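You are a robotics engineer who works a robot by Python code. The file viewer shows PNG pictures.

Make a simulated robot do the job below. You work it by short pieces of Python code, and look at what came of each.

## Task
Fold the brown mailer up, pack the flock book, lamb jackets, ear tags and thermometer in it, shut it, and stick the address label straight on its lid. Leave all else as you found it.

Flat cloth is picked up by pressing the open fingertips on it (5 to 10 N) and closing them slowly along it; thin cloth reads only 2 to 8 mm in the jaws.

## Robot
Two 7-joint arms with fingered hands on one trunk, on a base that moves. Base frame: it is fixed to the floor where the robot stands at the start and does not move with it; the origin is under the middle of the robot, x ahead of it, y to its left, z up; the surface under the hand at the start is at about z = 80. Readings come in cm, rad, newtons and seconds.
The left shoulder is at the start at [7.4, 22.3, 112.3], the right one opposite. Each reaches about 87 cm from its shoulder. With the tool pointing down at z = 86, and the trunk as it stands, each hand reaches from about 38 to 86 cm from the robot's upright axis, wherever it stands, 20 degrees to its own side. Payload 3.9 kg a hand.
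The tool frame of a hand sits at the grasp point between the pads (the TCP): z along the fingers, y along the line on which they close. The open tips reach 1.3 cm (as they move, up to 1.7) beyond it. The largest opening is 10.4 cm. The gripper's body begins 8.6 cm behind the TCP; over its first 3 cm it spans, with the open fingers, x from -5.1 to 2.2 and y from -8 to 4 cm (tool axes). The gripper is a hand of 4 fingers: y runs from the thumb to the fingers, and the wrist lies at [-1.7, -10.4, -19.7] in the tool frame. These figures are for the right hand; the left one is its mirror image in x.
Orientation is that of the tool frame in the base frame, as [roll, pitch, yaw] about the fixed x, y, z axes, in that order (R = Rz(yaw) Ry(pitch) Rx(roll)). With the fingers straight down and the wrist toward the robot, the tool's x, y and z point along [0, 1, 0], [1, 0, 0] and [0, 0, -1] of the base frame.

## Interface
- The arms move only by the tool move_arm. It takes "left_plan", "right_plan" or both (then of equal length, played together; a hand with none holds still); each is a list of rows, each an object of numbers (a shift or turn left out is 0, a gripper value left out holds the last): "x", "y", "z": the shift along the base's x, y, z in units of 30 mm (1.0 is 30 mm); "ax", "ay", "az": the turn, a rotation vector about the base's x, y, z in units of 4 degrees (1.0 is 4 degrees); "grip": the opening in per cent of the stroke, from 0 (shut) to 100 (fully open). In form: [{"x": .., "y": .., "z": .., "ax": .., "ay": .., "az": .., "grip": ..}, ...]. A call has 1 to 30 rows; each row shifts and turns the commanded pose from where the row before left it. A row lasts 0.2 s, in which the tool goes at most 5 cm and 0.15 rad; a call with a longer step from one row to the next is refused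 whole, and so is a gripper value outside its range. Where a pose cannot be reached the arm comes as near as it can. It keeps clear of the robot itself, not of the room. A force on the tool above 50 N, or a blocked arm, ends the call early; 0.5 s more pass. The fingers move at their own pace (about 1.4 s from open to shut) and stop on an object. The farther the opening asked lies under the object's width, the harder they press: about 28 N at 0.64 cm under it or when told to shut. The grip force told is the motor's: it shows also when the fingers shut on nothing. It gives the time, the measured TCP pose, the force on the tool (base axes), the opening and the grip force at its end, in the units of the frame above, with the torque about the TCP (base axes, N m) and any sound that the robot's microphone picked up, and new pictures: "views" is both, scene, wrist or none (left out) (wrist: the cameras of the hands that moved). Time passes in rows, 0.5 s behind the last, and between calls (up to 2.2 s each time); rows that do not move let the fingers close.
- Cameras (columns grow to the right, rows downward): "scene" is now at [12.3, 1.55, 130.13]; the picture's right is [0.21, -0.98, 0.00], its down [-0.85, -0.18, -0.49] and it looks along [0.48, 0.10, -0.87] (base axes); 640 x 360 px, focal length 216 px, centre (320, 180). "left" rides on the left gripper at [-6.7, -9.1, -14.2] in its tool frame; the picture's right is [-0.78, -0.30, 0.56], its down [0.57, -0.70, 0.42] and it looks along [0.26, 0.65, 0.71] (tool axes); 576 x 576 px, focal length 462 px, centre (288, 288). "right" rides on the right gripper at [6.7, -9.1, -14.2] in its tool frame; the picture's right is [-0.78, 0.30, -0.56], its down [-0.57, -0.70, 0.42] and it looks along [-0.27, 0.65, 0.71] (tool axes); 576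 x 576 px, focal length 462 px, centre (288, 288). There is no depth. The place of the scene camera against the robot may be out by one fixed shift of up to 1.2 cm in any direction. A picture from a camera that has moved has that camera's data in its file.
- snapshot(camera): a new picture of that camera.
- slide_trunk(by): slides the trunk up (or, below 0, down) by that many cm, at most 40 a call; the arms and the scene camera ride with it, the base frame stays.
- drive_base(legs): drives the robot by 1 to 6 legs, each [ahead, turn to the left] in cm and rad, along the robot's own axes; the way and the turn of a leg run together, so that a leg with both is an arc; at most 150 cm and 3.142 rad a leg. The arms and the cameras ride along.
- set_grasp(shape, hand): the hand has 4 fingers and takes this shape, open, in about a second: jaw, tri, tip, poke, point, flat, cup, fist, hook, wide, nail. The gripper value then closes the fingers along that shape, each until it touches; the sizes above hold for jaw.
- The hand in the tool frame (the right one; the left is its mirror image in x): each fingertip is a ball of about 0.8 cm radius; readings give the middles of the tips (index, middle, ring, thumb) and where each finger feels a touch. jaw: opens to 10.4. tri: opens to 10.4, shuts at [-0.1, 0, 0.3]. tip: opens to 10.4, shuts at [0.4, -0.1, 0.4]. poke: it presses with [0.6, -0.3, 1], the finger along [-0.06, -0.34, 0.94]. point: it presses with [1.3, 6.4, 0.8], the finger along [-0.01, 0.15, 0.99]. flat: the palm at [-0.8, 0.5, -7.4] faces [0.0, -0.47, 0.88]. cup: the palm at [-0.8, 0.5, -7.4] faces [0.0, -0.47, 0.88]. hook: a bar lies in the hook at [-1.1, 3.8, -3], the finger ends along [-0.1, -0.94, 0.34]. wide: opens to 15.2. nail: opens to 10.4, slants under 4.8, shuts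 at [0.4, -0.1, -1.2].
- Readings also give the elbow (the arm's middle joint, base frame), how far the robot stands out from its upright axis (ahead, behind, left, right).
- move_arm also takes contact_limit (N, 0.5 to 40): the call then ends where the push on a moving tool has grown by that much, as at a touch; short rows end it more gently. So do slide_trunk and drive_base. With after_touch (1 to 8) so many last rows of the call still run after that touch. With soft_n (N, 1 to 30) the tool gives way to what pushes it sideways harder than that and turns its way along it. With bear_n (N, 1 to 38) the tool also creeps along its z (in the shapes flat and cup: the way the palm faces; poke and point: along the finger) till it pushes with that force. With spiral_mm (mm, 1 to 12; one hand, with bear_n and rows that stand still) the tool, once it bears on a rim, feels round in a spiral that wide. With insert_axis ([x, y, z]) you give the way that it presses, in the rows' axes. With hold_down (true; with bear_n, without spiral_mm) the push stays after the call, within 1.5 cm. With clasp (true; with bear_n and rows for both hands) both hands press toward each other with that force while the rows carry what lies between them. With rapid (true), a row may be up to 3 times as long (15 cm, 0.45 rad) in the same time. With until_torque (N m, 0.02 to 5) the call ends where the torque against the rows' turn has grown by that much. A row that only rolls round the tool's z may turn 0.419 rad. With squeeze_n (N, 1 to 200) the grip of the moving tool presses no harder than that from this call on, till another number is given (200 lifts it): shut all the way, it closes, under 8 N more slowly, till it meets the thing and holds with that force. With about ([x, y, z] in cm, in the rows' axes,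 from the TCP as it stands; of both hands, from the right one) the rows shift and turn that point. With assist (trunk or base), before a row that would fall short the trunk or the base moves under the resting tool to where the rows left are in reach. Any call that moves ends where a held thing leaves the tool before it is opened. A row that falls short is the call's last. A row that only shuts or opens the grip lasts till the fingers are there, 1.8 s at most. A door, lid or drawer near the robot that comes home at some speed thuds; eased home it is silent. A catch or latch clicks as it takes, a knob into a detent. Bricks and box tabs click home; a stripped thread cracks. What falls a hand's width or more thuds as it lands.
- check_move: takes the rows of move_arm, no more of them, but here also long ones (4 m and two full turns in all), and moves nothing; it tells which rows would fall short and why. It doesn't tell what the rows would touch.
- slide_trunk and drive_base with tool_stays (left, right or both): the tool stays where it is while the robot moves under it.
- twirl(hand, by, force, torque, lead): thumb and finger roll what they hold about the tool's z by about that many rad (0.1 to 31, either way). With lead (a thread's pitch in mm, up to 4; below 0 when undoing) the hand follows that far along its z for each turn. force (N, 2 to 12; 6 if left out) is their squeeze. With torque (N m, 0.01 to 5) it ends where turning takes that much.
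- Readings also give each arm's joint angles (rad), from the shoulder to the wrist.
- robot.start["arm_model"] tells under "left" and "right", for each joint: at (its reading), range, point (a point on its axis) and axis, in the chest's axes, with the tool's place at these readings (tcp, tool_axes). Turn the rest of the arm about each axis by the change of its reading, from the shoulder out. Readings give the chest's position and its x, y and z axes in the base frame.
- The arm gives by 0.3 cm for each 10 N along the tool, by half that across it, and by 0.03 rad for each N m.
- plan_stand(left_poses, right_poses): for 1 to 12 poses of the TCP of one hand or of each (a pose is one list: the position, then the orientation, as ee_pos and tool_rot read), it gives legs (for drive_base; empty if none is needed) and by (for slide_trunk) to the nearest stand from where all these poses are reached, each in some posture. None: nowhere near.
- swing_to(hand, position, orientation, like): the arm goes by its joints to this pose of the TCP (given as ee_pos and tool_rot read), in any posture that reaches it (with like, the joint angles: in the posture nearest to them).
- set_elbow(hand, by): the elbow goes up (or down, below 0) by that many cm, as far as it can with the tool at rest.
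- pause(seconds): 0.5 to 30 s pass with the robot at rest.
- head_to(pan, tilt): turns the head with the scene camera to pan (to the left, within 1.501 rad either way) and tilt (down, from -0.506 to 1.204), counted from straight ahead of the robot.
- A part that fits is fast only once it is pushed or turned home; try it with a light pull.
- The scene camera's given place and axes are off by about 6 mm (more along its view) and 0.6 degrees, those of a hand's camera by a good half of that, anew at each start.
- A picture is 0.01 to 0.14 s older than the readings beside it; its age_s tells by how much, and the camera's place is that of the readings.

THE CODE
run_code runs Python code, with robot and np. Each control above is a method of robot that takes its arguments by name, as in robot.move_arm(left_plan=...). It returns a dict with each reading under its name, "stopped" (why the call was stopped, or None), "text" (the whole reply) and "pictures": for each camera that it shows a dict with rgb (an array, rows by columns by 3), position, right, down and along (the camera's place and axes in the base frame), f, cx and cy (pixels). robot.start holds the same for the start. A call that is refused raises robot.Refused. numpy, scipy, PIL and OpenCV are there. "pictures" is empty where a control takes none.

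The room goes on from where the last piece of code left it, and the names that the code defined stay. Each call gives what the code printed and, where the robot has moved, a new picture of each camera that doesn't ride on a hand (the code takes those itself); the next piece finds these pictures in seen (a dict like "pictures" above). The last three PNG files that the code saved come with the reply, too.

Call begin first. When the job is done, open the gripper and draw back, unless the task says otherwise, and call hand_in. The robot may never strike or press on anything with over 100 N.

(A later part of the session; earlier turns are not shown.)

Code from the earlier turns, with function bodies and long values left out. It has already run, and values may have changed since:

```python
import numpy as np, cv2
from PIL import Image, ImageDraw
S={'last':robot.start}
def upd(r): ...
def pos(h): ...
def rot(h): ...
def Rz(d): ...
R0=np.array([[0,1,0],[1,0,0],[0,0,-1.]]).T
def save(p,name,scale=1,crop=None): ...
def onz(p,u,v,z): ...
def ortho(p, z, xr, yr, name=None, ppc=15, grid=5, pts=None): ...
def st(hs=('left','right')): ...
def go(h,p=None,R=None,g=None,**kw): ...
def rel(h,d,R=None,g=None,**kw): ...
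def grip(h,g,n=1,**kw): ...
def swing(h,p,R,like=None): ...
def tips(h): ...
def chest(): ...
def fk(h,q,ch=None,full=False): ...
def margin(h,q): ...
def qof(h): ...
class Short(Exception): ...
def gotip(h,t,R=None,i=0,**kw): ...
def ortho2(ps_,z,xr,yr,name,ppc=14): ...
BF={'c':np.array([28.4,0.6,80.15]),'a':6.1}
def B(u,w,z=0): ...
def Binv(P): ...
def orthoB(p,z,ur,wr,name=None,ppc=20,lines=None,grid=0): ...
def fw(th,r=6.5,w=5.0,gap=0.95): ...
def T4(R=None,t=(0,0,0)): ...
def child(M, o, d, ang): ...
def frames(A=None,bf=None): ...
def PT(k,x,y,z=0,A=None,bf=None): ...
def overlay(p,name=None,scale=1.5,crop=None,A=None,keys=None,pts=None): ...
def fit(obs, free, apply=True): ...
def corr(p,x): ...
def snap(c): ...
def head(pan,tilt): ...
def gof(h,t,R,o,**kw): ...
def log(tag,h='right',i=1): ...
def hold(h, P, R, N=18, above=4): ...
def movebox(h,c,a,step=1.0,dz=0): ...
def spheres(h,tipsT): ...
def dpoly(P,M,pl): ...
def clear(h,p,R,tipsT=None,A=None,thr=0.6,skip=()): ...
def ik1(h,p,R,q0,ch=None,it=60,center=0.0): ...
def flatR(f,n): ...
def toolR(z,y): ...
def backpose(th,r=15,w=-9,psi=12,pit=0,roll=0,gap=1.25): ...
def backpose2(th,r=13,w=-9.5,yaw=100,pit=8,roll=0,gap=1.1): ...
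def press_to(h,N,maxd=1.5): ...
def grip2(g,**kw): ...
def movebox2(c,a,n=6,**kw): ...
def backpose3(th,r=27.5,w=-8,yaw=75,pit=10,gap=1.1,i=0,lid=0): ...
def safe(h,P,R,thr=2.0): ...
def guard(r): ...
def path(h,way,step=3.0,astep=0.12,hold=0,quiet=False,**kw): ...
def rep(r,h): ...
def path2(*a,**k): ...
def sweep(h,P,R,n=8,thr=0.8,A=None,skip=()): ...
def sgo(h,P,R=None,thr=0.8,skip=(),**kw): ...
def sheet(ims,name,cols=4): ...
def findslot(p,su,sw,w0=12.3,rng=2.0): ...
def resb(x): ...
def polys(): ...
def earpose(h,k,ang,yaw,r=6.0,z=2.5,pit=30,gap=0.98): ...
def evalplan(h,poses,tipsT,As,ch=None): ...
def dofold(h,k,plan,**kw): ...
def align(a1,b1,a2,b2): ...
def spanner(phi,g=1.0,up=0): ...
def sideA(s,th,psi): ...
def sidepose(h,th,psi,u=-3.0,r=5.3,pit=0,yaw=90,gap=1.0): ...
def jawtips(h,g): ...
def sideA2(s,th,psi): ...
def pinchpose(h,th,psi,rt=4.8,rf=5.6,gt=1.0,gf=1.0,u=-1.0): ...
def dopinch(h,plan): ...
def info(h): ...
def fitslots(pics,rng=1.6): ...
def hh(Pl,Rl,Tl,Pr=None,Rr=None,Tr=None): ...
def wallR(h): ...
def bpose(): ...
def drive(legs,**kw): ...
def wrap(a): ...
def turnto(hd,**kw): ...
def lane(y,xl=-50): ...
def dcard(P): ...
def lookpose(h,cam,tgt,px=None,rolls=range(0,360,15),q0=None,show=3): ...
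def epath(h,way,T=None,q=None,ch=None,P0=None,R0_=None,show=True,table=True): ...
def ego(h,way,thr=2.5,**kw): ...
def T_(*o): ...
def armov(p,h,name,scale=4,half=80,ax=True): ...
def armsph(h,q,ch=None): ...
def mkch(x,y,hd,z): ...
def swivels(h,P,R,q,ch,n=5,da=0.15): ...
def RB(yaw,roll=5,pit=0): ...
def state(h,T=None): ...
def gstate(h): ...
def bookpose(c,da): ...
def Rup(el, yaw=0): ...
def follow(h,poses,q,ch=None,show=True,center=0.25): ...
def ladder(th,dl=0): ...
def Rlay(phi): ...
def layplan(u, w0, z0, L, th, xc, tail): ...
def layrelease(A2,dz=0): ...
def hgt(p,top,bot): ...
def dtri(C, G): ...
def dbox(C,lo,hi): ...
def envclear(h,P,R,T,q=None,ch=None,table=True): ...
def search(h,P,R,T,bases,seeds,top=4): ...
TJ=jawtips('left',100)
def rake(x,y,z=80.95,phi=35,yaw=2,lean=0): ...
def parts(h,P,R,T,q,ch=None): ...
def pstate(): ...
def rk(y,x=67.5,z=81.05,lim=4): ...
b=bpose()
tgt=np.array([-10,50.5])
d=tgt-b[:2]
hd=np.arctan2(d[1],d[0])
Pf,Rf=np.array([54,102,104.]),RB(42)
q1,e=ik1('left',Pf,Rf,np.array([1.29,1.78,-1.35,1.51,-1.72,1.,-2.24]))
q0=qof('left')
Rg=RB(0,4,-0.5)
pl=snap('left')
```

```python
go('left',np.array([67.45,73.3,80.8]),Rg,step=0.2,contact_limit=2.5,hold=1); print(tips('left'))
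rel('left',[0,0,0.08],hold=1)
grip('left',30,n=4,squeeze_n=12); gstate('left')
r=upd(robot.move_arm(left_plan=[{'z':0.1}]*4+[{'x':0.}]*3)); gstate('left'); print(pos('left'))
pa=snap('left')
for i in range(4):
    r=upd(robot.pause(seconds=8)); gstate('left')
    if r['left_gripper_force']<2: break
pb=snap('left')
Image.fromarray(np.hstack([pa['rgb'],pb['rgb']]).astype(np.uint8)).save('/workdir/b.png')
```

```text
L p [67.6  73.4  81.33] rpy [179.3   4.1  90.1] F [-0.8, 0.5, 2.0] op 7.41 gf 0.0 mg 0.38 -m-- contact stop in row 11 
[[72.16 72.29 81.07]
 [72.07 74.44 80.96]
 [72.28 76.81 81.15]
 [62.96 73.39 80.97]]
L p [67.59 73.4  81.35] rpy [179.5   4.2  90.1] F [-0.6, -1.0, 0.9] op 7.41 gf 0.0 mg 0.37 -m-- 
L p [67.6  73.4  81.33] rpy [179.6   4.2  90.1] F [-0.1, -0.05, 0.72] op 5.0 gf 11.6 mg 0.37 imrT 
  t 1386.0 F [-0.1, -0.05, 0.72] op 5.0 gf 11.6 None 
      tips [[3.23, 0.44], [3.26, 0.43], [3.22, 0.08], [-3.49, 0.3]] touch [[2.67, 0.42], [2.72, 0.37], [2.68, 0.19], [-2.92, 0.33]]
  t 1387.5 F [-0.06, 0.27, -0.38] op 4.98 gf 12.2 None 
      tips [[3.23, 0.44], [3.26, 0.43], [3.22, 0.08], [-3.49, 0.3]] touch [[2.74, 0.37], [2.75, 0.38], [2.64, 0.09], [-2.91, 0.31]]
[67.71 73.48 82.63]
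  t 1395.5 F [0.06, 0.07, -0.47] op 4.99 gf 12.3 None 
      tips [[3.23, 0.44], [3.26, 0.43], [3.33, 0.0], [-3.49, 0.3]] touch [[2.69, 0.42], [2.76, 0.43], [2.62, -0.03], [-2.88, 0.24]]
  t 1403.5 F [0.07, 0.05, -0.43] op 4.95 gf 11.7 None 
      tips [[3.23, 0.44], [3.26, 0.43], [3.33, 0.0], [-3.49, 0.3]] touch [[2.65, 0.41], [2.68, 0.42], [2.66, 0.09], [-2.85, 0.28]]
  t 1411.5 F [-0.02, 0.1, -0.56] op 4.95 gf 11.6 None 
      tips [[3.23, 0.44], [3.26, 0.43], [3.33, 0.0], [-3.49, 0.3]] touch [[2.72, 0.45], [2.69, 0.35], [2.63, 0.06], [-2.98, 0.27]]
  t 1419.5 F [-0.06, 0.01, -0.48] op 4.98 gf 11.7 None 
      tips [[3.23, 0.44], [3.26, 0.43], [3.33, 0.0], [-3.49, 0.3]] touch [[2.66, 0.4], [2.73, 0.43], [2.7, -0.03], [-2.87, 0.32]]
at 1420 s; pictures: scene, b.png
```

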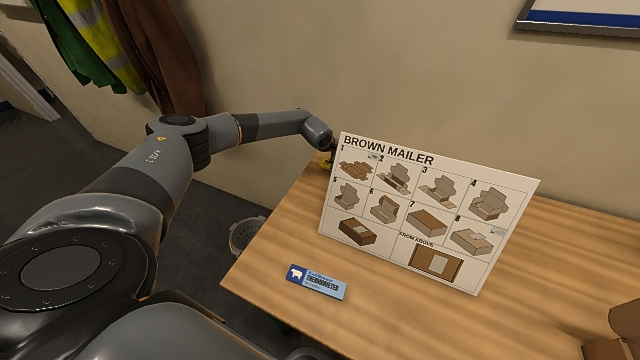

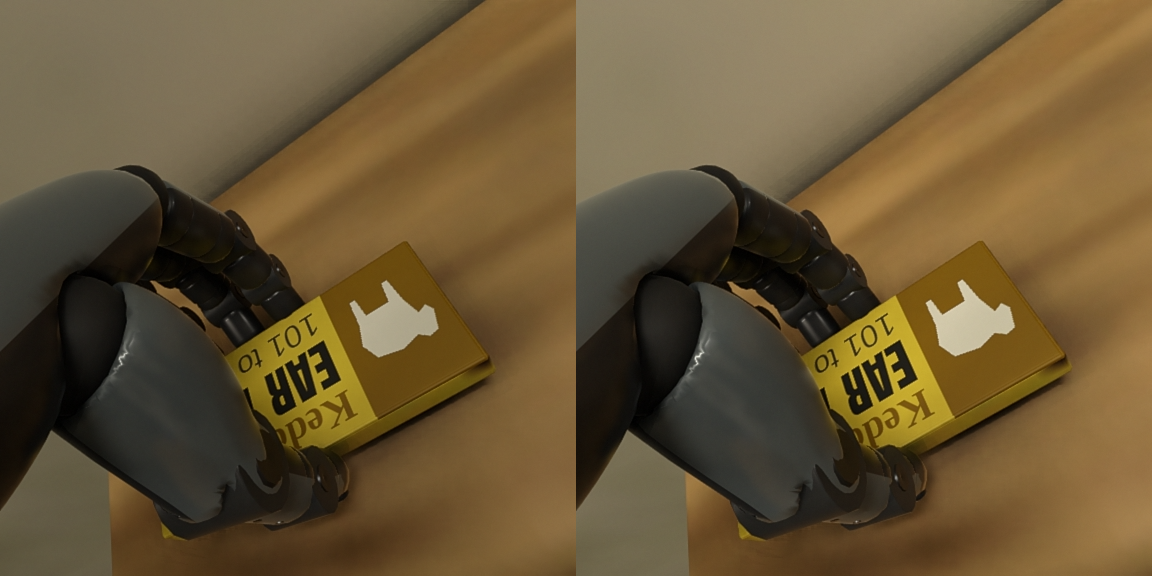

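```python
ego('left',[(np.array([67,80,84.]),RB(8,4,-0.5)),(np.array([66,83,98.]),RB(14,4,-0.5))],step=1.5,thr=1.0); state('left'); gstate('left')
drive([[-58-bpose()[0],0]]); print(pos('left')); gstate('left')
Rg=RB(0,4.2,-0.4)
for b in [(-38,-20,0,118),(-40,-14,0,118),(-42,-24,0,118)]:
    ch=mkch(*b);print(b);d=ch[0]-chest()[0]
    follow('left',[(pos('left')+d,rot('left')),(B(3,2.5,16),Rg),(B(3,2.5,4.3),Rg)],qof('left'),ch,center=0.1)
print(clear('left',B(3,2.5,4.2),Rg,jawtips('left',62),thr=2))
```

```text
path {'card': (4.0, 'cam'), 'wall': (10.6, 'idxP'), 'table': (2.0, 'midT'), 'box': (57.8, 'cam')} mg 0.43 err 0.000
L p [65.97 82.97 97.93] rpy [179.3   3.9 103.9] F [0.5, -0.2, 0.3] op 4.98 gf 11.8 mg 0.53 imrT 
   q [ 1.25  1.29 -1.25  1.3  -1.79  0.91 -2.47] {'card': (7.3, 'cam'), 'wall': (12.0, 'idxP'), 'table': (16.6, 'midT'), 'box': (62.8, 'cam')}
  t 1423.0 F [0.5, -0.2, 0.3] op 4.98 gf 11.8 None 
      tips [[3.23, 0.44], [3.26, 0.43], [3.33, 0.0], [-3.49, 0.3]] touch [[2.68, 0.41], [2.69, 0.33], [2.7, 0.0], [-2.82, 0.32]]
base [-58.3   51.14  -0.01] None ['left_touch: [[-0.95, 2.68, 0.43], [1.11, 2.73, 0.44], [3.16, 2.69, 0.06], [0.0, -2.93, 0.26]]']
[11.55 83.28 97.97]
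  t 1426.8 F [0.1, 0.4, -1.2] op 4.95 gf 12.3 None 
      tips [[3.23, 0.44], [3.26, 0.43], [3.33, 0.0], [-3.49, 0.3]] touch [[2.68, 0.43], [2.73, 0.44], [2.69, 0.06], [-2.93, 0.26]]
(-38, -20, 0, 118)
     [31.7 12.3 97.8] [ 1.27  1.28 -1.26  1.29 -1.79  0.91 -2.48] 0.52 0.000
     [33.  -3.5 96.2] [ 1.37  1.01 -1.34  1.25 -1.82  0.89 -2.47] 0.54 0.000
     [33.  -3.5 84.4] [ 1.26  0.88 -1.45  1.13 -1.9   0.68 -2.4 ] 0.60 0.000
(-40, -14, 0, 118)
     [29.7 18.3 97.8] [ 1.27  1.28 -1.26  1.29 -1.79  0.91 -2.48] 0.52 0.000
     [33.  -3.5 96.2] [ 1.44  0.82 -1.37  1.11 -1.83  0.91 -2.41] 0.59 0.000
     [33.  -3.5 84.4] [ 1.32  0.7  -1.48  0.97 -1.89  0.71 -2.37] 0.63 0.000
(-42, -24, 0, 118)
     [27.7  8.3 97.8] [ 1.27  1.28 -1.26  1.29 -1.79  0.91 -2.48] 0.52 0.000
     [33.  -3.5 96.2] [ 1.34  0.94 -1.29  1.01 -1.71  0.86 -2.71] 0.30 0.000
     [33.  -3.5 84.4] [ 1.21  0.81 -1.37  0.87 -1.72  0.65 -2.73] 0.28 0.000
ringP/lid:-1.3 ringP/b:-1.3 idxP/lid:-1.2 midP/b:-1.2 midP/lid:-1.2 ringD/b:-1.2 idxP/b:-1.1 midD/b:-1.1 idxD/b:-1.1 midT/b:0.2 ringT/b:0.2 idxT/b:0.2 idxD/lid:1.0 ringD/lid:1.0 ringK/lid:1.1 midK/lid:1.1 idxK/lid:1.1 midD/lid:1.2
at 1427 s; pictures: scene
```

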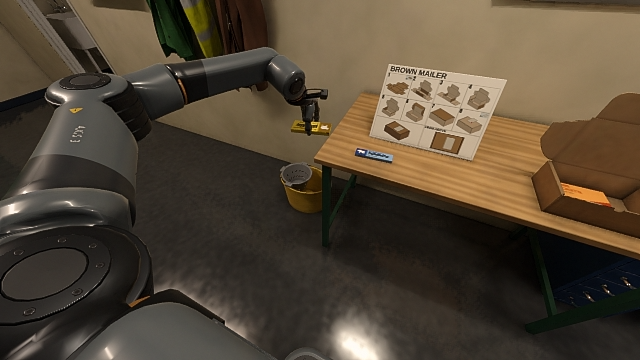

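```python
lane(-20,xl=-58); gstate('left')
print(pos('left'))
go('left',pos('left')+[-2,-8,1],RB(6,4.2,-0.4),step=2)
drive([[-39-bpose()[0],0]]); print(pos('left')); gstate('left')
print(clear('left',B(0.6,2.5,4.2),Rg,jawtips('left',62),thr=2))
sgo('left',B(0.6,2.5,15),Rg,step=1.5,hold=2,thr=0.5)
head(0.2,0.8)
pl=snap('left'); overlay(pl,'/workdir/b.png',1.3)
```

```text
base [-58.17 -20.1   -0.03] None ['left_touch: [[-1.02, 2.78, 0.44], [1.14, 2.81, 0.45], [3.23, 2.74, 0.05], [-0.04, -2.82, 0.18]]']
  t 1439.0 F [-0.6, -0.2, -0.7] op 4.87 gf 12.7 None 
      tips [[3.23, 0.44], [3.24, 0.39], [3.33, 0.0], [-3.29, 0.33]] touch [[2.78, 0.44], [2.81, 0.45], [2.74, 0.05], [-2.82, 0.18]]
[12.59 10.27 97.81]
L p [10.4  2.2 99. ] rpy [179.5   4.2  95.7] F [-0.2, 0.3, -1.3] op 4.87 gf 12.1 mg 0.60 imrT 
base [-38.72 -20.74  -0.04] None ['left_touch: [[-1.07, 2.76, 0.39], [1.09, 2.87, 0.43], [3.11, 2.85, -0.05], [-0.01, -2.84, 0.25]]']
[29.5   1.64 98.96]
  t 1442.8 F [0.2, -0.5, 0.2] op 4.87 gf 11.8 None 
      tips [[3.23, 0.44], [3.3, 0.4], [3.33, 0.0], [-3.29, 0.33]] touch [[2.76, 0.39], [2.87, 0.43], [2.85, -0.05], [-2.84, 0.25]]
ringP/b:1.0 ringP/lid:1.0 ringD/b:1.2 idxP/lid:1.2 idxP/b:1.2 midP/b:1.2 midP/lid:1.2 midD/b:1.3 idxD/b:1.3
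L p [30.83 -3.44 95.2 ] rpy [179.4   4.   90.1] F [0.55, -0.04, -0.4] op 4.87 gf 11.8 mg 0.58 imrT
at 1446 s; pictures: scene, b.png
```

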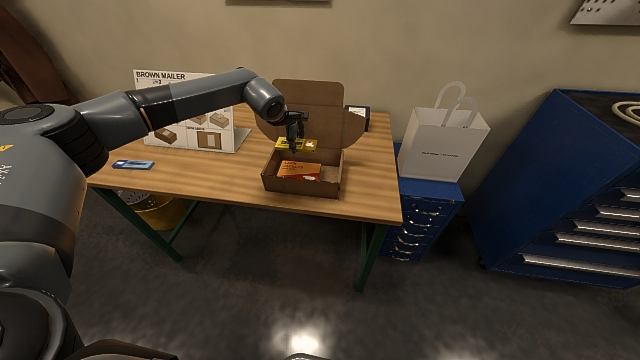

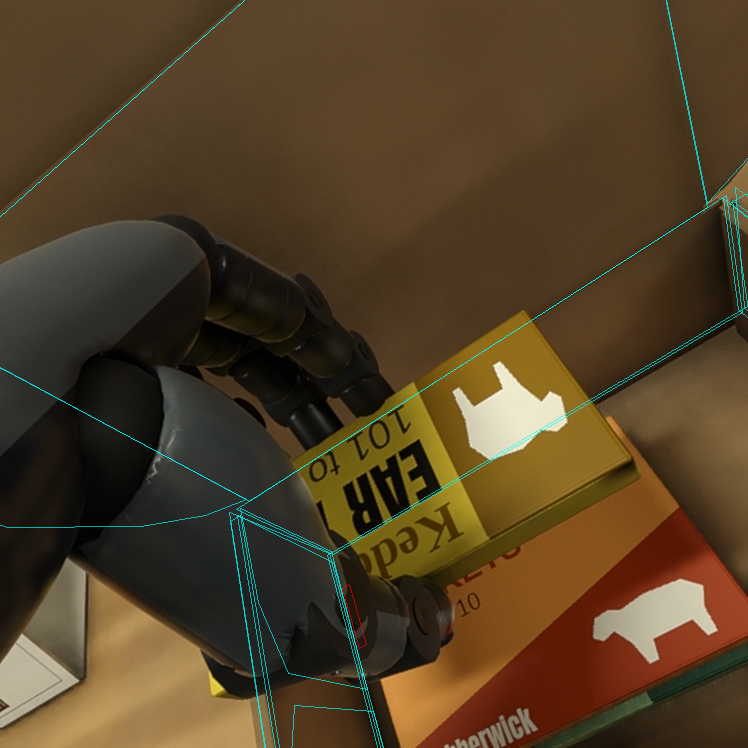

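```python
go('left',B(0.6,2.2,5.4),Rg,step=1.2,contact_limit=3)
go('left',B(0.6,2.2,3.5),Rg,step=0.15,contact_limit=1.5,hold=2); print(Binv(pos('left')))
try: grip('left',63,squeeze_n=200)
except Short: print('short',S['last']['stopped'])
go('left',pos('left')+[0,0,2.5],Rg,step=0.6)
sgo('left',B(-1,3,17),Rg,step=1.5,hold=2,thr=0.3)
pl=snap('left'); overlay(pl,'/workdir/b.png',1.3)
```

```text
L p [30.56 -3.82 85.59] rpy [179.9   4.5  90. ] F [0.0, 0.1, -1.4] op 4.87 gf 11.6 mg 0.63 imrT 
L p [30.49 -3.81 84.45] rpy [179.7   4.4  90. ] F [1.1, -0.9, -0.5] op 4.86 gf 12.2 mg 0.64 imrT contact stop in row 10 
[0.49 2.19 4.3 ]
L p [30.5  -3.81 84.45] rpy [179.8   4.5  90. ] F [-0.26, 0.06, 0.51] op 6.83 gf 0.1 mg 0.64  
L p [30.59 -3.93 86.94] rpy [179.5   3.9  90. ] F [-0.7, -1.0, 0.0] op 6.68 gf 0.1 mg 0.64  
L p [28.8  -2.88 97.13] rpy [179.5   3.9  90. ] F [-0.38, 0.39, 0.51] op 6.68 gf 0.0 mg 0.60
at 1458 s; pictures: scene, b.png
```

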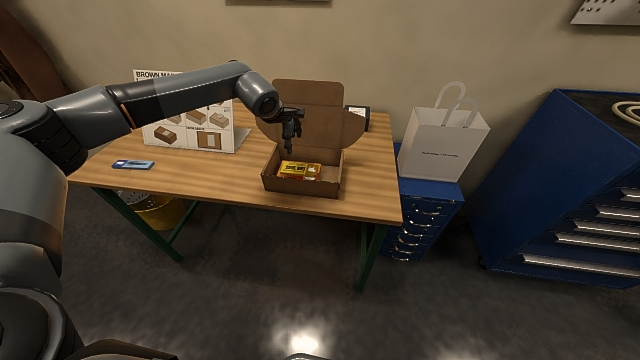

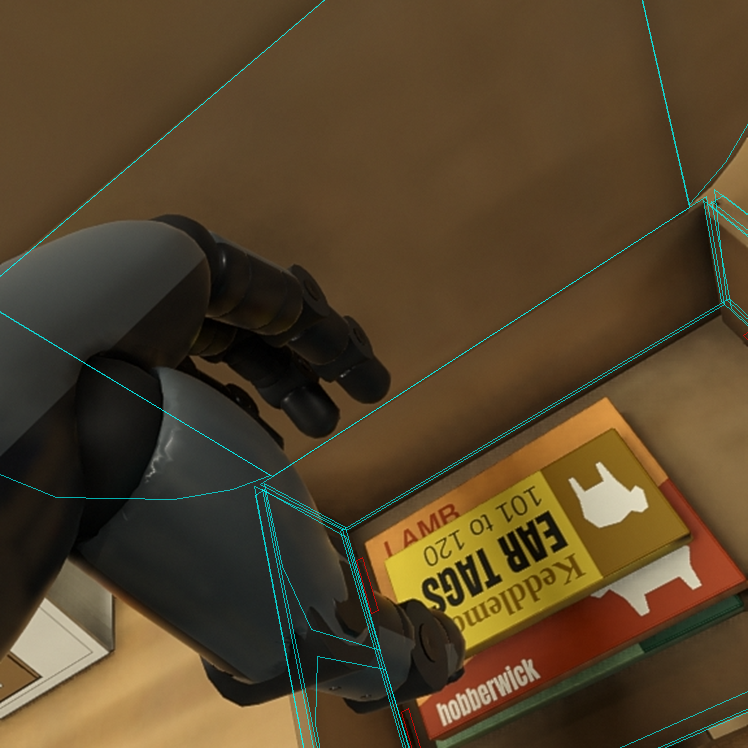

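```python
print([Binv(onz(pl,u/1.3,v/1.3,84.5)) for u,v in ((385,562),(614,428),(693,534))])
lane(43,xl=-58)
drive([[-43-bpose()[0],0]]); print(pos('left'))
Rg=RB(6.1,4,-0.5)
ego('left',[(np.array([26.1,63.0,84.5]),Rg)],step=1.5,hold=2); state('left')
pl=snap('left'); ortho(pl,81.5,(16,38),(48,76),'/workdir/c.png',ppc=25,grid=2,pts=tips('left'))
```

```text
[array([2.85, 8.85, 4.35]), array([ 2.97, -3.94,  4.35]), array([-2.59, -4.02,  4.35])]
base [-38.81 -21.2    0.01] None []
base [-57.97 -20.86   0.01] None []
base [-57.94  42.23  -0.02] None []
base [-44.01  42.22  -0.01] None []
[24.   61.38 97.13]
  path {'card': (9.2, 'idxD'), 'wall': (51.5, 'idxP'), 'table': (3.2, 'midT'), 'box': (45.8, 'cam')} mg 0.63 err 0.000
L p [26.09 63.03 84.44] rpy [179.4   4.   95.9] F [0.82, 0.16, -0.02] op 6.68 gf 0.0 mg 0.72  
   q [ 1.14  1.02 -1.31  1.27 -2.04  0.76 -2.28] {'card': (9.2, 'idxD'), 'wall': (51.6, 'idxP'), 'table': (3.2, 'midT'), 'box': (45.9, 'cam')}
at 1476 s; pictures: scene, c.png
```

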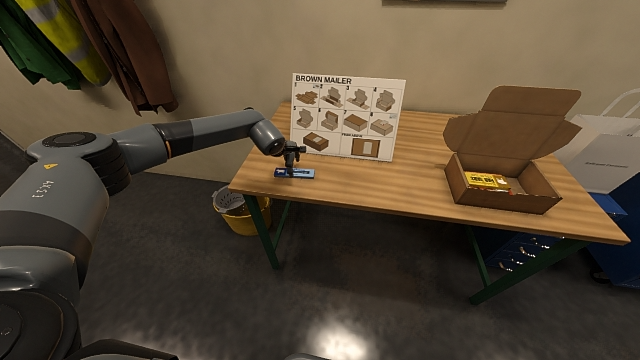

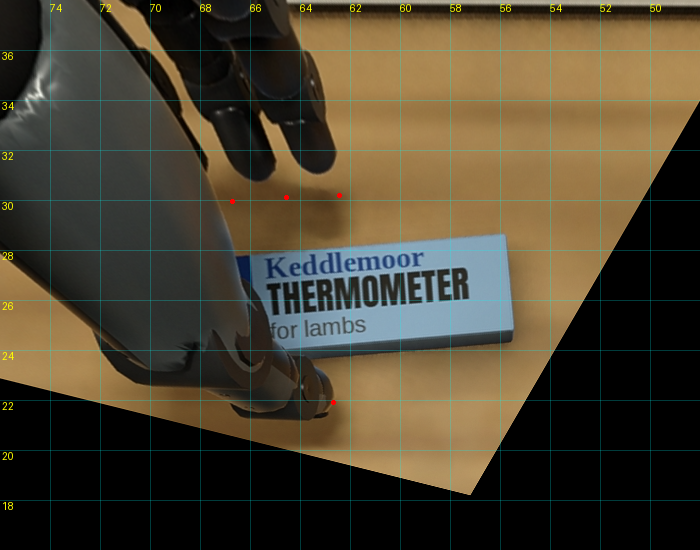

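```python
Rg=RB(4.6,4,-0.5)
go('left',np.array([26.15,62.6,82.2]),Rg,g=58,step=0.7,contact_limit=3)
go('left',np.array([26.15,62.6,80.8]),Rg,step=0.2,contact_limit=2.5,hold=1); print(tips('left'))
rel('left',[0,0,0.08],hold=1)
grip('left',15,n=4,squeeze_n=12); gstate('left'); zt=pos('left')[2]-80
r=upd(robot.move_arm(left_plan=[{'z':0.1}]*4+[{'x':0.}]*3)); gstate('left'); print(pos('left'),zt)
pa=snap('left')
r=upd(robot.pause(seconds=15)); gstate('left')
pb=snap('left')
Image.fromarray(np.hstack([pa['rgb'],pb['rgb']]).astype(np.uint8)).save('/workdir/b.png')
```

```text
L p [26.04 62.59 82.26] rpy [179.5   4.   94.9] F [-0.4, -0.4, -0.1] op 6.11 gf 0.1 mg 0.71  
L p [26.22 62.46 81.32] rpy [179.4   4.1  94.5] F [-0.6, 0.1, 1.3] op 6.11 gf 0.1 mg 0.69 -m-- contact stop in row 8 
[[29.98 61.74 81.03]
 [29.98 63.83 80.87]
 [29.64 66.   81.13]
 [22.36 62.11 81.02]]
L p [26.08 62.54 81.38] rpy [179.5   4.1  94.5] F [-0.1, -0.1, 0.4] op 6.14 gf 0.0 mg 0.69 -m-- 
L p [26.09 62.54 81.35] rpy [179.5   4.1  94.5] F [0.22, -0.04, 0.51] op 3.31 gf 12.0 mg 0.69 imrT 
  t 1482.0 F [0.22, -0.04, 0.51] op 3.31 gf 12.0 None 
      tips [[2.39, 0.38], [2.36, 0.35], [2.3, 0.03], [-2.81, 0.32]] touch [[1.77, 0.43], [1.76, 0.5], [1.75, 0.01], [-2.2, 0.33]]
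  t 1483.4 F [-0.59, 0.17, -0.49] op 3.31 gf 11.8 None 
      tips [[2.25, 0.43], [2.36, 0.35], [2.3, 0.03], [-2.81, 0.32]] touch [[1.8, 0.46], [1.75, 0.39], [1.72, 0.0], [-2.18, 0.36]]
[26.11 62.41 82.57] 1.3499999999999943
  t 1498.4 F [-0.01, 0.05, -0.37] op 3.3 gf 11.8 None 
      tips [[2.39, 0.43], [2.36, 0.35], [2.46, -0.08], [-2.81, 0.32]] touch [[1.75, 0.44], [1.79, 0.44], [1.68, 0.02], [-2.16, 0.28]]
at 1498 s; pictures: scene, b.png
```

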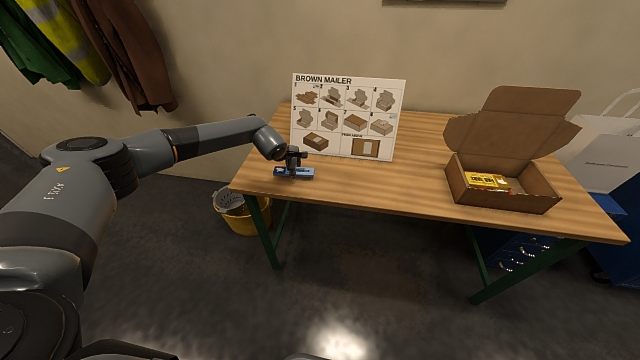

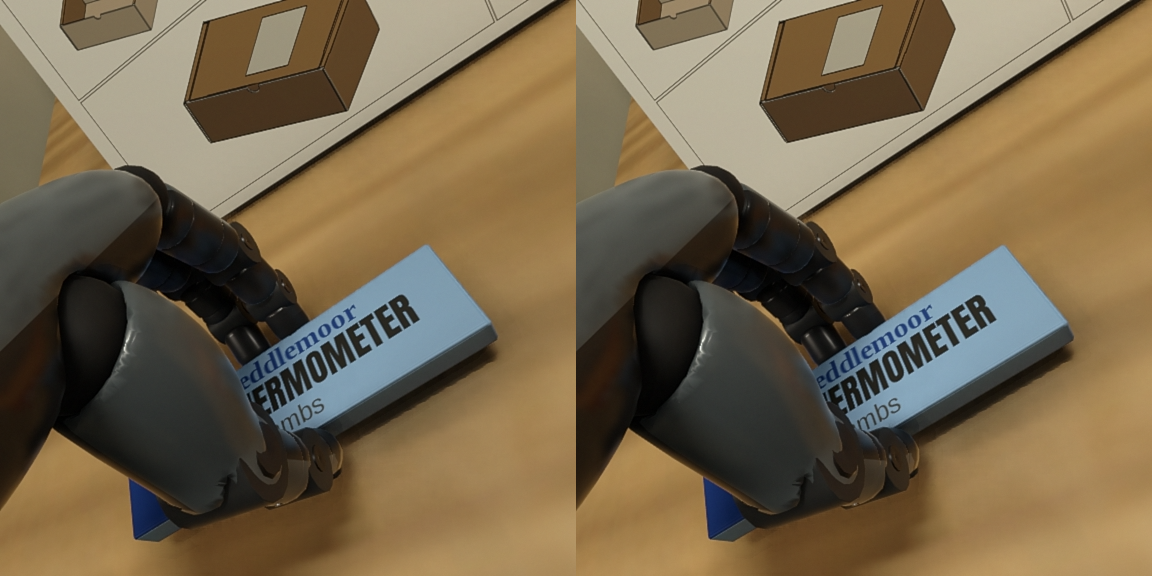

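```python
Rg=RB(0,4.1,-0.5)
ego('left',[(np.array([25,61,98.]),RB(4,4.1,-0.5))],step=1.5,thr=0.5)
lane(-20,xl=-58)
drive([[-39-bpose()[0],0]]); print(pos('left')); gstate('left')
sgo('left',B(0.35,1.7,15),Rg,step=1.5,hold=2,thr=0.5)
pl=snap('left'); overlay(pl,'/workdir/a.png',1.3)
go('left',B(0.35,1.7,7.0),Rg,step=1.2,contact_limit=3)
go('left',B(0.35,1.7,5.0),Rg,step=0.15,contact_limit=1.5,hold=2); print(Binv(pos('left')))
```

```text
path {'card': (10.8, 'idxD'), 'wall': (52.4, 'idxP'), 'table': (4.4, 'midT'), 'box': (45.3, 'cam')} mg 0.64 err 0.000
L p [24.88 61.12 98.08] rpy [179.7   4.   94. ] F [0.7, 0.7, -0.4] op 3.3 gf 11.7 mg 0.64 imrT 
base [-43.49  41.98  -0.  ] None ['left_touch: [[-0.91, 1.81, 0.43], [1.05, 1.88, 0.41], [3.06, 1.76, 0.03], [0.01, -2.2, 0.38]]']
base [-57.71  42.05  -0.  ] None ['left_touch: [[-0.94, 1.76, 0.43], [1.09, 1.88, 0.41], [3.04, 1.73, -0.04], [0.04, -2.23, 0.31]]']
base [-56.75 -18.63   0.01] None ['left_touch: [[-0.94, 1.93, 0.38], [1.08, 1.78, 0.43], [3.04, 1.84, 0.04], [-0.1, -2.12, 0.33]]']
base [-38.96 -18.13   0.01] None ['left_touch: [[-0.85, 1.91, 0.36], [1.09, 1.8, 0.34], [3.05, 1.79, -0.02], [0.03, -2.07, 0.31]]']
[28.58  2.77 98.23]
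  t 1518.2 F [-0.6, 0.2, -1.2] op 3.3 gf 11.9 None 
      tips [[2.28, 0.37], [2.32, 0.45], [2.22, -0.08], [-2.69, 0.26]] touch [[1.91, 0.36], [1.8, 0.34], [1.79, -0.02], [-2.07, 0.31]]
L p [30.47 -4.47 94.81] rpy [179.3   3.8  90.1] F [0.03, -0.11, -0.49] op 3.3 gf 12.4 mg 0.63 imrT 
L p [30.24 -4.3  87.36] rpy [179.6   4.2  90.1] F [0.3, -0.3, -0.5] op 3.3 gf 12.1 mg 0.66 imrT 
L p [30.51 -4.18 85.76] rpy [179.6   4.2  90. ] F [-0.4, 0.0, -0.5] op 3.33 gf 11.6 mg 0.66 imrT contact stop in row 13 
[0.51 1.82 5.61]
at 1527 s; pictures: scene, a.png
```

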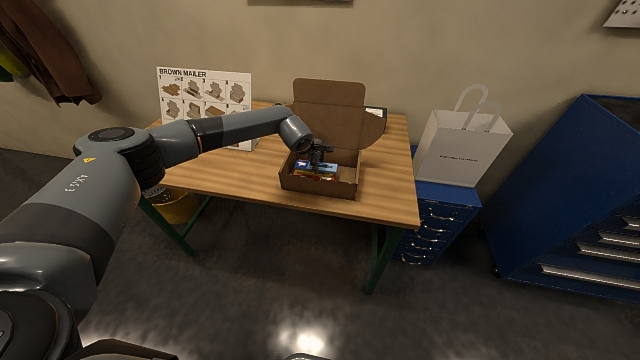

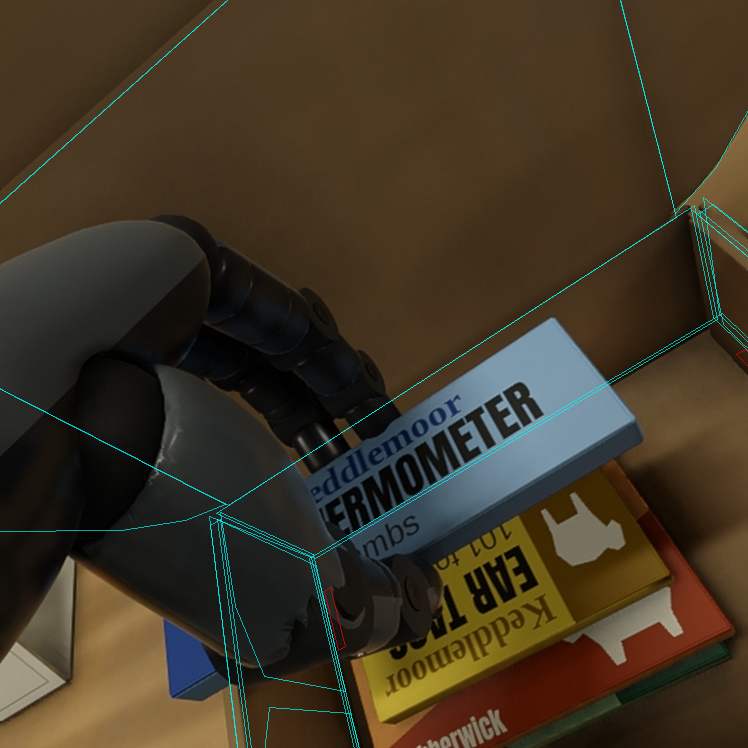

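```python
try: grip('left',52,squeeze_n=200)
except Short: print('short',S['last']['stopped'])
go('left',pos('left')+[0,0,2.5],Rg,step=0.6)
sgo('left',B(-2,6,19),Rg,step=1.5,hold=2,thr=0.3)
pl=snap('left'); overlay(pl,'/workdir/b.png',1.3)
ps=head(0.15,0.8); overlay(ps,'/workdir/a.png',4,crop=(220,60,420,230))
```

```text
L p [30.51 -4.18 85.74] rpy [179.6   4.2  90. ] F [0.1, -0.1, 0.42] op 5.46 gf 0.1 mg 0.66  
L p [30.38 -4.24 88.26] rpy [179.6   4.2  90. ] F [-0.4, -0.5, -0.5] op 5.47 gf 0.0 mg 0.66  
L p [27.87 -0.13 98.97] rpy [179.    4.2  90. ] F [0.16, -0.5, 0.16] op 5.47 gf 0.0 mg 0.58
at 1533 s; pictures: scene, b.png, a.png
```

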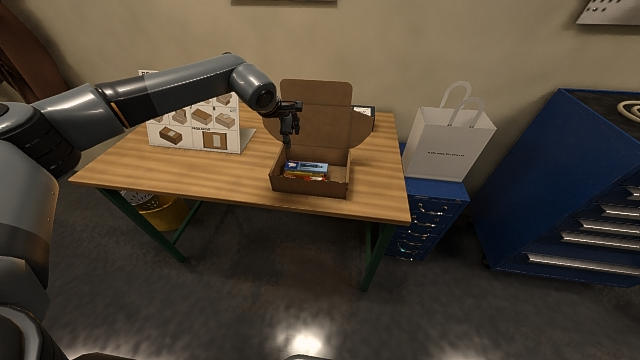

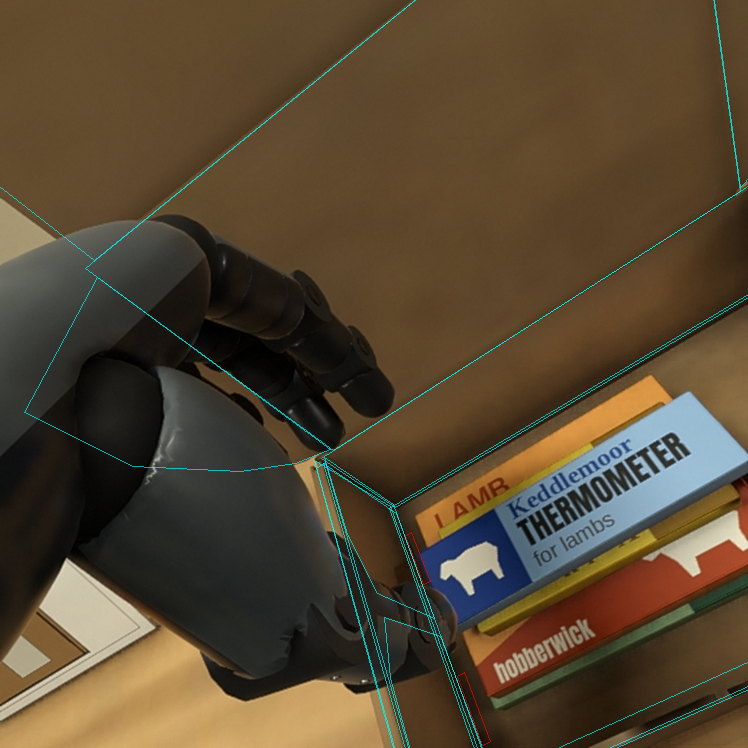

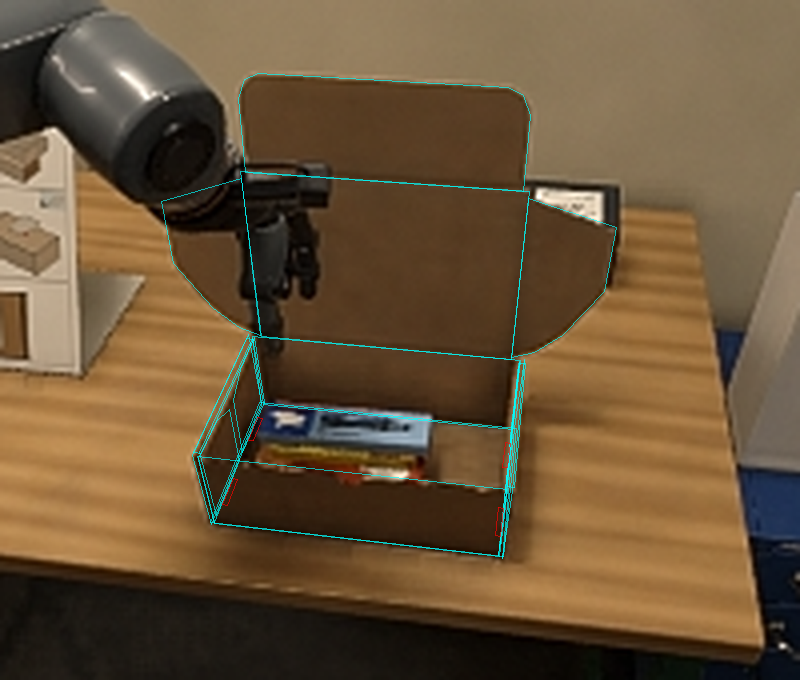

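```python
go('left',np.array([22,2,102.]),RB(0,0),step=2)
lane(-6,xl=-68)
print(pos('left'),pos('right'))
def simswing(h,P,R,seed):
    q1,e=ik1(h,P,R,np.array(seed,float),center=0.2);q0=qof(h);w={}
    for s in np.linspace(0,1,13):
        q=q0+(q1-q0)*s;Pq,Rq=fk(h,q)
        for k_,v in envclear(h,Pq,Rq,jawtips(h,60),q).items():
            if k_ not in w or v[0]<w[k_][0]: w[k_]=v
    print(h,q1,'%.3f'%e,w); return q1
NORM=[0.6,1.1,-0.5,1.7,1.2,-1.1,0.3]
ql=simswing('left',np.array([-10,18,102.]),R0,NORM)
qr=simswing('right',np.array([-10,-30,102.]),R0,NORM)
```

```text
L p [ 21.95   2.2  102.22] rpy [-179.8   -0.1   90. ] F [-0.2, 0.1, -0.3] op 5.47 gf 0.0 mg 0.63  
base [-39.08 -18.41   0.01] None []
base [-67.86 -18.91   0.  ] None []
base [-67.45  -6.05  -0.03] None []
[ -5.83  12.42 102.22] [-77.86 -49.46  39.84]
left [ 0.64  1.33 -0.57  2.2   0.95 -1.32  0.99] 0.000 {'card': (47.1, 'ringD'), 'wall': (79.3, 'ringT'), 'table': (27.4, 'midT'), 'box': (26.4, 'idxD')}
right [ 0.73  1.27 -0.64  2.15  0.95 -1.32  0.97] 0.000 {'card': (72.9, 'idxD'), 'wall': (84.7, 'idxP'), 'table': (18.4, 'idxP'), 'box': (27.1, 'idxD')}
at 1547 s; pictures: scene
```

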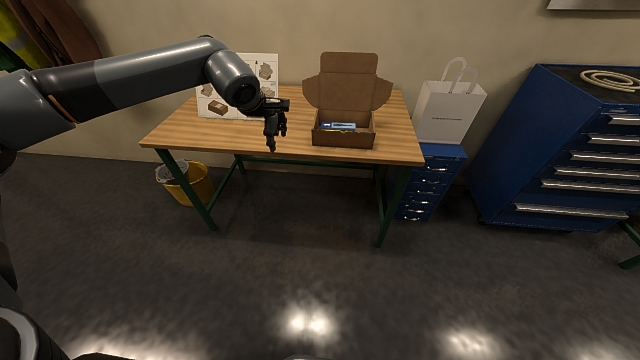

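```python
swing('left',np.array([-10,18,102.]),R0,like=ql)
swing('right',np.array([-10,-30,102.]),R0,like=qr)
st()
def mir(h): return 1 if h=='left' else -1
def holdpose(h,w,r=2.3,up=0,A=None):
    # pinch on the tuck flap from its free edge, r above its crease
    M=frames(A)['t'];d=M[:3,0];n=M[:3,2]      # n: inner normal (toward the robot)
    sgn=np.sign(M[:3,1]@(Rz(BF['a'])[:,1]))
    R=toolR(-d,-n);P=(M@np.array([r+up+0.35,sgn*w,0,1]))[:3]
    return P,R
FLT={'left':np.array([[-1.57,9.14,-1.75],[1.2,10.39,-1.66],[3.8,9.39,-2.13],[-5,4.98,-4.34]])};FLT['right']=FLT['left']*[-1,1,1]
def pushpose(h,phi,r=6.2,y=10.0,gap=1.0,yaw=18):
    s=mir(h);k='ll' if s>0 else 'lr';M=frames({k:phi})[k]
    sg=np.sign(M[2,1]);t=(M@np.array([r,sg*y,-gap,1]))[:3]
    Rb=Rz(BF['a']);f=Rb@np.array([np.sin(np.radians(yaw)),-s*np.cos(np.radians(yaw)),0]);n=Rb@np.array([-np.cos(np.radians(yaw)),-s*np.sin(np.radians(yaw)),0])
    R=flatR(f,n);return t-R@FLT[h][1],R
ch=mkch(-24,-6,0,118)
P,R=holdpose('right',7.5);print(P,R);q,e=ik1('right',P,R,qr,ch,center=0.3);print(q,e,margin('right',q),clear('right',P,R,jawtips('right',5),thr=0.5))
q=ql
for phi,kw in [(0,dict(r=11,gap=3,yaw=5)),(0,dict(r=6.2,gap=2.2,yaw=5)),(0,dict(yaw=5)),(20,dict(yaw=12)),(45,{}),(70,{}),(90,{}),(110,{}),(135,{})]:
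    Pl,Rl=pushpose('left',phi,**kw);q,e=ik1('left',Pl,Rl,q,ch,center=0.3)
    print(phi,Binv(Pl+Rl@FLT['left'][1]),q,'%.3f %.2f'%(e,margin('left',q)),parts('left',Pl,Rl,FLT['left'],q,ch),hh(Pl,Rl,FLT['left'],P,R,jawtips('right',5)),clear('left',Pl,Rl,FLT['left'],{'ll':phi},thr=0.5))
```

```text
L p [-10.01  18.08 101.97] rpy [179.9   0.2  89.9] F [-0.1, 0.3, 0.3] op 5.47 gf 0.1 mg 0.32  
R p [-10.03 -30.01 102.07] rpy [180.   -0.1  89.9] F [-0.9, 0.5, -0.9] op 3.49 gf 0.0 mg 0.35  
left p [-10.05  18.07 101.93] rpy [179.7   0.1  89.9] F [-0.1, 0.1, -0.1] open 5.47 gf 0.0 q [ 0.63  1.33 -0.55  2.2   0.95 -1.32  0.99] elb [-46.77  42.24 114.48]
right p [-10.03 -30.01 102.07] rpy [180.   -0.1  89.9] F [-0.9, 0.5, -0.9] open 3.49 gf 0.0 q [ 0.71  1.26 -0.62  2.16  0.94 -1.34  0.96] elb [-46.43 -53.86 113.6 ]
t 1554.3 stopped None
[ 39.26   1.5  106.92] [[ 0.    1.   -0.05]
 [ 1.   -0.   -0.  ]
 [-0.   -0.05 -1.  ]]
[ 1.63  0.56 -1.31  1.55  1.12 -1.42  1.37] 2.150534070075337e-05 0.5858882274931947 idxT/t:0.1 ringT/t:0.1 midT/t:0.1 thT/t:0.1
0 [11.81 22.7  18.13] [ 1.03  0.84 -0.79  0.5   2.69 -2.01 -0.18] 0.209 0.00 {'wrist': -2.0, 'cam': 8.4, 'upper': 37.1, 'fore': 8.1, 'cap': 8.3} (14.8, 'idxT', 'idxT') 
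0 [11.02 17.9  18.17] [ 1.02  0.75 -0.64  0.5   2.55 -2.01 -0.14] 0.126 0.00 {'wrist': -1.2, 'cam': 9.1, 'upper': 35.9, 'fore': 6.7, 'cap': 6.9} (10.3, 'idxT', 'idxT') idxT/ll:0.5
0 [ 9.82 17.9  18.23] [ 1.01  0.78 -0.7   0.52  2.62 -2.01 -0.15] 0.100 0.00 {'wrist': -0.1, 'cam': 10.2, 'upper': 36.2, 'fore': 6.8, 'cap': 7.0} (10.4, 'idxT', 'idxT') idxT/ll:-0.7 ringT/ll:-0.0 midT/ll:-0.0
20 [ 7.64 17.87 18.35] [ 0.74  0.75 -0.23  0.83  2.36 -1.94  0.03] 0.000 0.07 {'wrist': 4.8, 'cam': 14.8, 'upper': 37.2, 'fore': 9.2, 'cap': 9.6} (10.6, 'idxT', 'idxT') idxT/ll:-0.5 midT/ll:0.0 ringT/ll:0.2
45 [ 5.15 16.79 18.48] [ 0.44  0.75 -0.05  1.26  2.33 -1.74  0.17] 0.000 0.27 {'wrist': 9.6, 'cam': 19.2, 'upper': 40.7, 'fore': 14.8, 'cap': 15.2} (10.4, 'idxT', 'thT') idxT/ll:-0.0 midT/ll:0.0
70 [ 3.34 14.76 18.57] [ 0.36  0.73 -0.01  1.41  2.31 -1.68  0.22] 0.000 0.33 {'wrist': 11.2, 'cam': 20.8, 'upper': 42.0, 'fore': 16.6, 'cap': 17.1} (9.5, 'idxT', 'thT') midT/ll:0.0
90 [ 2.63 12.7  18.61] [ 0.32  0.7  -0.01  1.49  2.29 -1.64  0.25] 0.000 0.37 {'wrist': 11.9, 'cam': 21.5, 'upper': 42.3, 'fore': 17.4, 'cap': 17.9} (8.5, 'idxT', 'thT') midT/ll:0.0
110 [ 2.66 10.52 18.61] [ 0.32  0.66 -0.02  1.53  2.26 -1.6   0.27] 0.000 0.41 {'wrist': 11.9, 'cam': 21.5, 'upper': 42.0, 'fore': 17.5, 'cap': 18.0} (7.3, 'idxT', 'thT') midT/ll:-0.0
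135 [ 3.73  8.02 18.55] [ 0.36  0.62 -0.05  1.53  2.21 -1.57  0.28] 0.000 0.44 {'wrist': 10.9, 'cam': 20.6, 'upper': 40.8, 'fore': 16.6, 'cap': 17.1} (5.7, 'idxD', 'thT') midT/ll:-0.0
at 1554 s; pictures: scene
```

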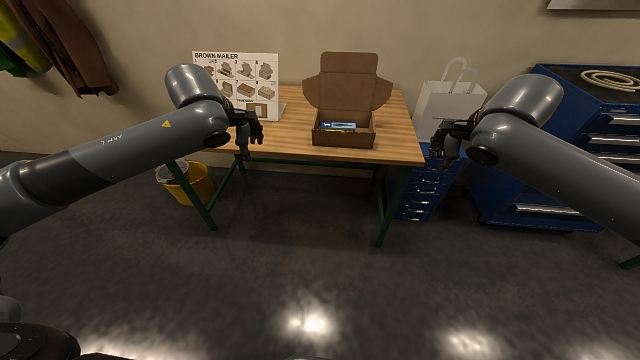

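```python
GP=60
def pushpose(h,phi,r=6.0,y=10.0,gap=1.0,yaw=0,A=None):
    s=mir(h);k='ll' if s>0 else 'lr';M=frames({**(A or {}),k:phi})[k]
    sg=np.sign(M[2,1]);t=(M@np.array([r,sg*y,-gap,1]))[:3]
    R=Rz(BF['a']+s*yaw)@toolR([0,-s,0],[1,0,0])
    return t-R@jawtips(h,GP)[1],R
for h,o,q in (('left','right',ql),('right','left',qr)):
    P,R=holdpose(o,7.5*mir(h));qq,e=ik1(o,P,R,qr,ch,center=0.3);print(o,'holds',qq,e)
    for phi,kw in [(0,dict(r=11,gap=2.5)),(0,dict(gap=2.2)),(0,{}),(20,{}),(45,{}),(70,{}),(90,dict(yaw=3)),(110,dict(yaw=8)),(135,dict(yaw=15))]:
        Pl,Rl=pushpose(h,phi,**kw);q,e=ik1(h,Pl,Rl,q,ch,center=0.3);T=jawtips(h,GP)
        hd=hh(Pl,Rl,T,P,R,jawtips('right',5)) if h=='left' else hh(P,R,jawtips('left',5),Pl,Rl,T)
        print(phi,Binv(Pl+Rl@T[1]),q,'%.3f %.2f'%(e,margin(h,q)),envclear(h,Pl,Rl,T,q,ch)['card'],hd,clear(h,Pl,Rl,T,{('ll' if h=='left' else 'lr'):phi},thr=0.5))
```

```text
right holds [ 1.63  0.56 -1.31  1.55  1.12 -1.42  1.37] 2.150534070075337e-05
0 [11.31 22.7  18.15] [ 0.21  0.55  0.18  1.61  1.89 -1.03  0.39] 0.000 0.90 (6.0, 'ringP') (14.1, 'idxT', 'idxT') 
0 [11.02 17.7  18.17] [ 0.19  0.45  0.13  1.72  1.75 -0.98  0.46] 0.000 0.79 (8.8, 'ringK') (9.6, 'idxT', 'idxT') 
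0 [ 9.82 17.7  18.23] [ 0.16  0.43  0.15  1.77  1.73 -0.99  0.48] 0.000 0.74 (9.6, 'ringK') (9.6, 'idxT', 'idxT') idxT/ll:-0.2 midT/ll:-0.0 ringT/ll:0.1
20 [ 7.71 17.68 18.34] [ 0.09  0.42  0.16  1.85  1.72 -0.99  0.5 ] 0.000 0.66 (11.2, 'ringK') (9.8, 'idxT', 'idxT') idxT/ll:-0.1 midT/ll:0.0 ringT/ll:0.2
45 [ 5.29 16.65 18.47] [ 0.01  0.42  0.15  1.96  1.71 -0.96  0.52] 0.000 0.56 (13.6, 'ringK') (9.6, 'idxT', 'thT') idxT/ll:-0.1 midT/ll:0.0 ringT/ll:0.3
70 [ 3.53 14.69 18.56] [-0.05  0.42  0.11  2.04  1.68 -0.91  0.55] 0.000 0.47 (16.0, 'ringK') (8.7, 'idxT', 'thT') idxT/ll:-0.0 midT/ll:0.0 ringT/ll:0.4
90 [ 2.83 12.7  18.6 ] [-0.1   0.43  0.03  2.13  1.58 -0.78  0.62] 0.000 0.38 (18.0, 'ringK') (7.7, 'idxT', 'thT') midT/ll:0.0 idxT/ll:0.0 ringT/ll:0.4
110 [ 2.85 10.59 18.6 ] [-0.14  0.45 -0.1   2.21  1.37 -0.6   0.77] 0.000 0.30 (19.9, 'ringK') (6.8, 'idxT', 'thT') midT/ll:-0.0 idxT/ll:0.1 ringT/ll:0.3
135 [ 3.88  8.16 18.54] [-0.13  0.42 -0.29  2.22  0.88 -0.41  1.11] 0.000 0.29 (21.7, 'ringK') (5.6, 'idxD', 'thT') midT/ll:-0.0 idxT/ll:0.1 ringT/ll:0.3
left holds [ 1.63  0.56 -1.31  1.55  1.12 -1.42  1.37] 2.1525150617909436e-05
0 [ 11.31 -22.7   18.15] [ 0.21  0.56  0.17  1.61  1.9  -1.03  0.38] 0.000 0.90 (54.6, 'midT') (14.1, 'idxT', 'idxT') 
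0 [ 11.02 -17.7   18.17] [ 0.19  0.45  0.13  1.72  1.75 -0.97  0.46] 0.000 0.79 (49.7, 'midT') (9.6, 'idxT', 'idxT') 
0 [  9.82 -17.7   18.23] [ 0.16  0.43  0.15  1.77  1.73 -0.99  0.48] 0.000 0.74 (49.9, 'midT') (9.6, 'idxT', 'idxT') idxT/lr:-0.2 midT/lr:-0.0 ringT/lr:0.1
20 [  7.71 -17.68  18.34] [ 0.09  0.42  0.16  1.85  1.72 -0.99  0.5 ] 0.000 0.66 (50.3, 'midT') (9.8, 'idxT', 'idxT') idxT/lr:-0.1 midT/lr:0.0 ringT/lr:0.2
45 [  5.29 -16.65  18.47] [ 0.01  0.42  0.15  1.96  1.71 -0.96  0.52] 0.000 0.56 (49.8, 'midT') (9.6, 'thT', 'idxT') idxT/lr:-0.1 midT/lr:0.0 ringT/lr:0.3
70 [  3.53 -14.69  18.56] [-0.05  0.43  0.11  2.04  1.68 -0.91  0.55] 0.000 0.47 (48.3, 'midT') (8.7, 'thT', 'idxT') idxT/lr:-0.0 midT/lr:0.0 ringT/lr:0.4
90 [  2.83 -12.7   18.6 ] [-0.1   0.43  0.03  2.13  1.58 -0.78  0.62] 0.000 0.38 (46.6, 'midT') (7.7, 'thT', 'idxT') midT/lr:-0.0 idxT/lr:0.0 ringT/lr:0.4
110 [  2.85 -10.59  18.6 ] [-0.14  0.45 -0.1   2.21  1.37 -0.6   0.77] 0.000 0.30 (44.6, 'midT') (6.8, 'thT', 'idxT') midT/lr:-0.0 idxT/lr:0.1 ringT/lr:0.3
135 [ 3.88 -8.16 18.54] [-0.13  0.42 -0.29  2.22  0.88 -0.41  1.11] 0.000 0.29 (42.0, 'midT') (5.6, 'thT', 'idxD') midT/lr:-0.0 idxT/lr:0.1 ringT/lr:0.3
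at 1554 s; pictures: none, as the robot has not moved
```

```python
path2([(np.array([-14,24,102.]),R0)],[(np.array([-10,-24,116.]),R0)],step=3)
turnto(0); drive([[-27-bpose()[0],0]]); print(pos('left'),pos('right'))
P,R=holdpose('right',7.5,up=8.5)
grip('right',45)
sgo('right',np.array([33,-6,117.]),R,step=2); sgo('right',P,R,step=1.5,hold=2); print(qof('right'))
pr=snap('right'); overlay(pr,'/workdir/b.png',1.3)
ps=head(0.0,0.6); overlay(ps,'/workdir/a.png',3,crop=(190,60,450,300))
```

```text
L p [-13.78  23.91 102.1 ] rpy [-179.9   -0.2   90.3] F [-0.6, 0.3, 0.4] op 5.47 gf 0.1 mg 0.22  
R p [ -9.97 -23.86 115.85] rpy [-179.9   -0.1   90.2] F [0.0, 0.6, 0.1] op 3.49 gf 0.0 mg 0.33  
base [-67.43  -5.52   0.  ] None []
base [-27.76  -5.34   0.01] None []
[ 25.65  25.82 102.08] [ 31.14 -21.83 115.83]
R p [ 30.9  -21.72 115.73] rpy [179.9  -0.1  92. ] F [-0.03, 0.04, -0.07] op 4.39 gf 0.1 mg 0.33  
R p [ 33.07  -6.22 117.01] rpy [-176.9   -0.1   90.2] F [0.1, -0.5, -0.8] op 4.44 gf 0.1 mg 0.21  
R p [ 39.54   1.58 115.52] rpy [-176.9   -0.2   90.2] F [-0.03, 0.07, 0.37] op 4.44 gf 0.1 mg 0.38  
[ 1.61  0.4  -0.97  1.26  0.99 -1.62  1.09]
at 1566 s; pictures: scene, b.png, a.png
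```

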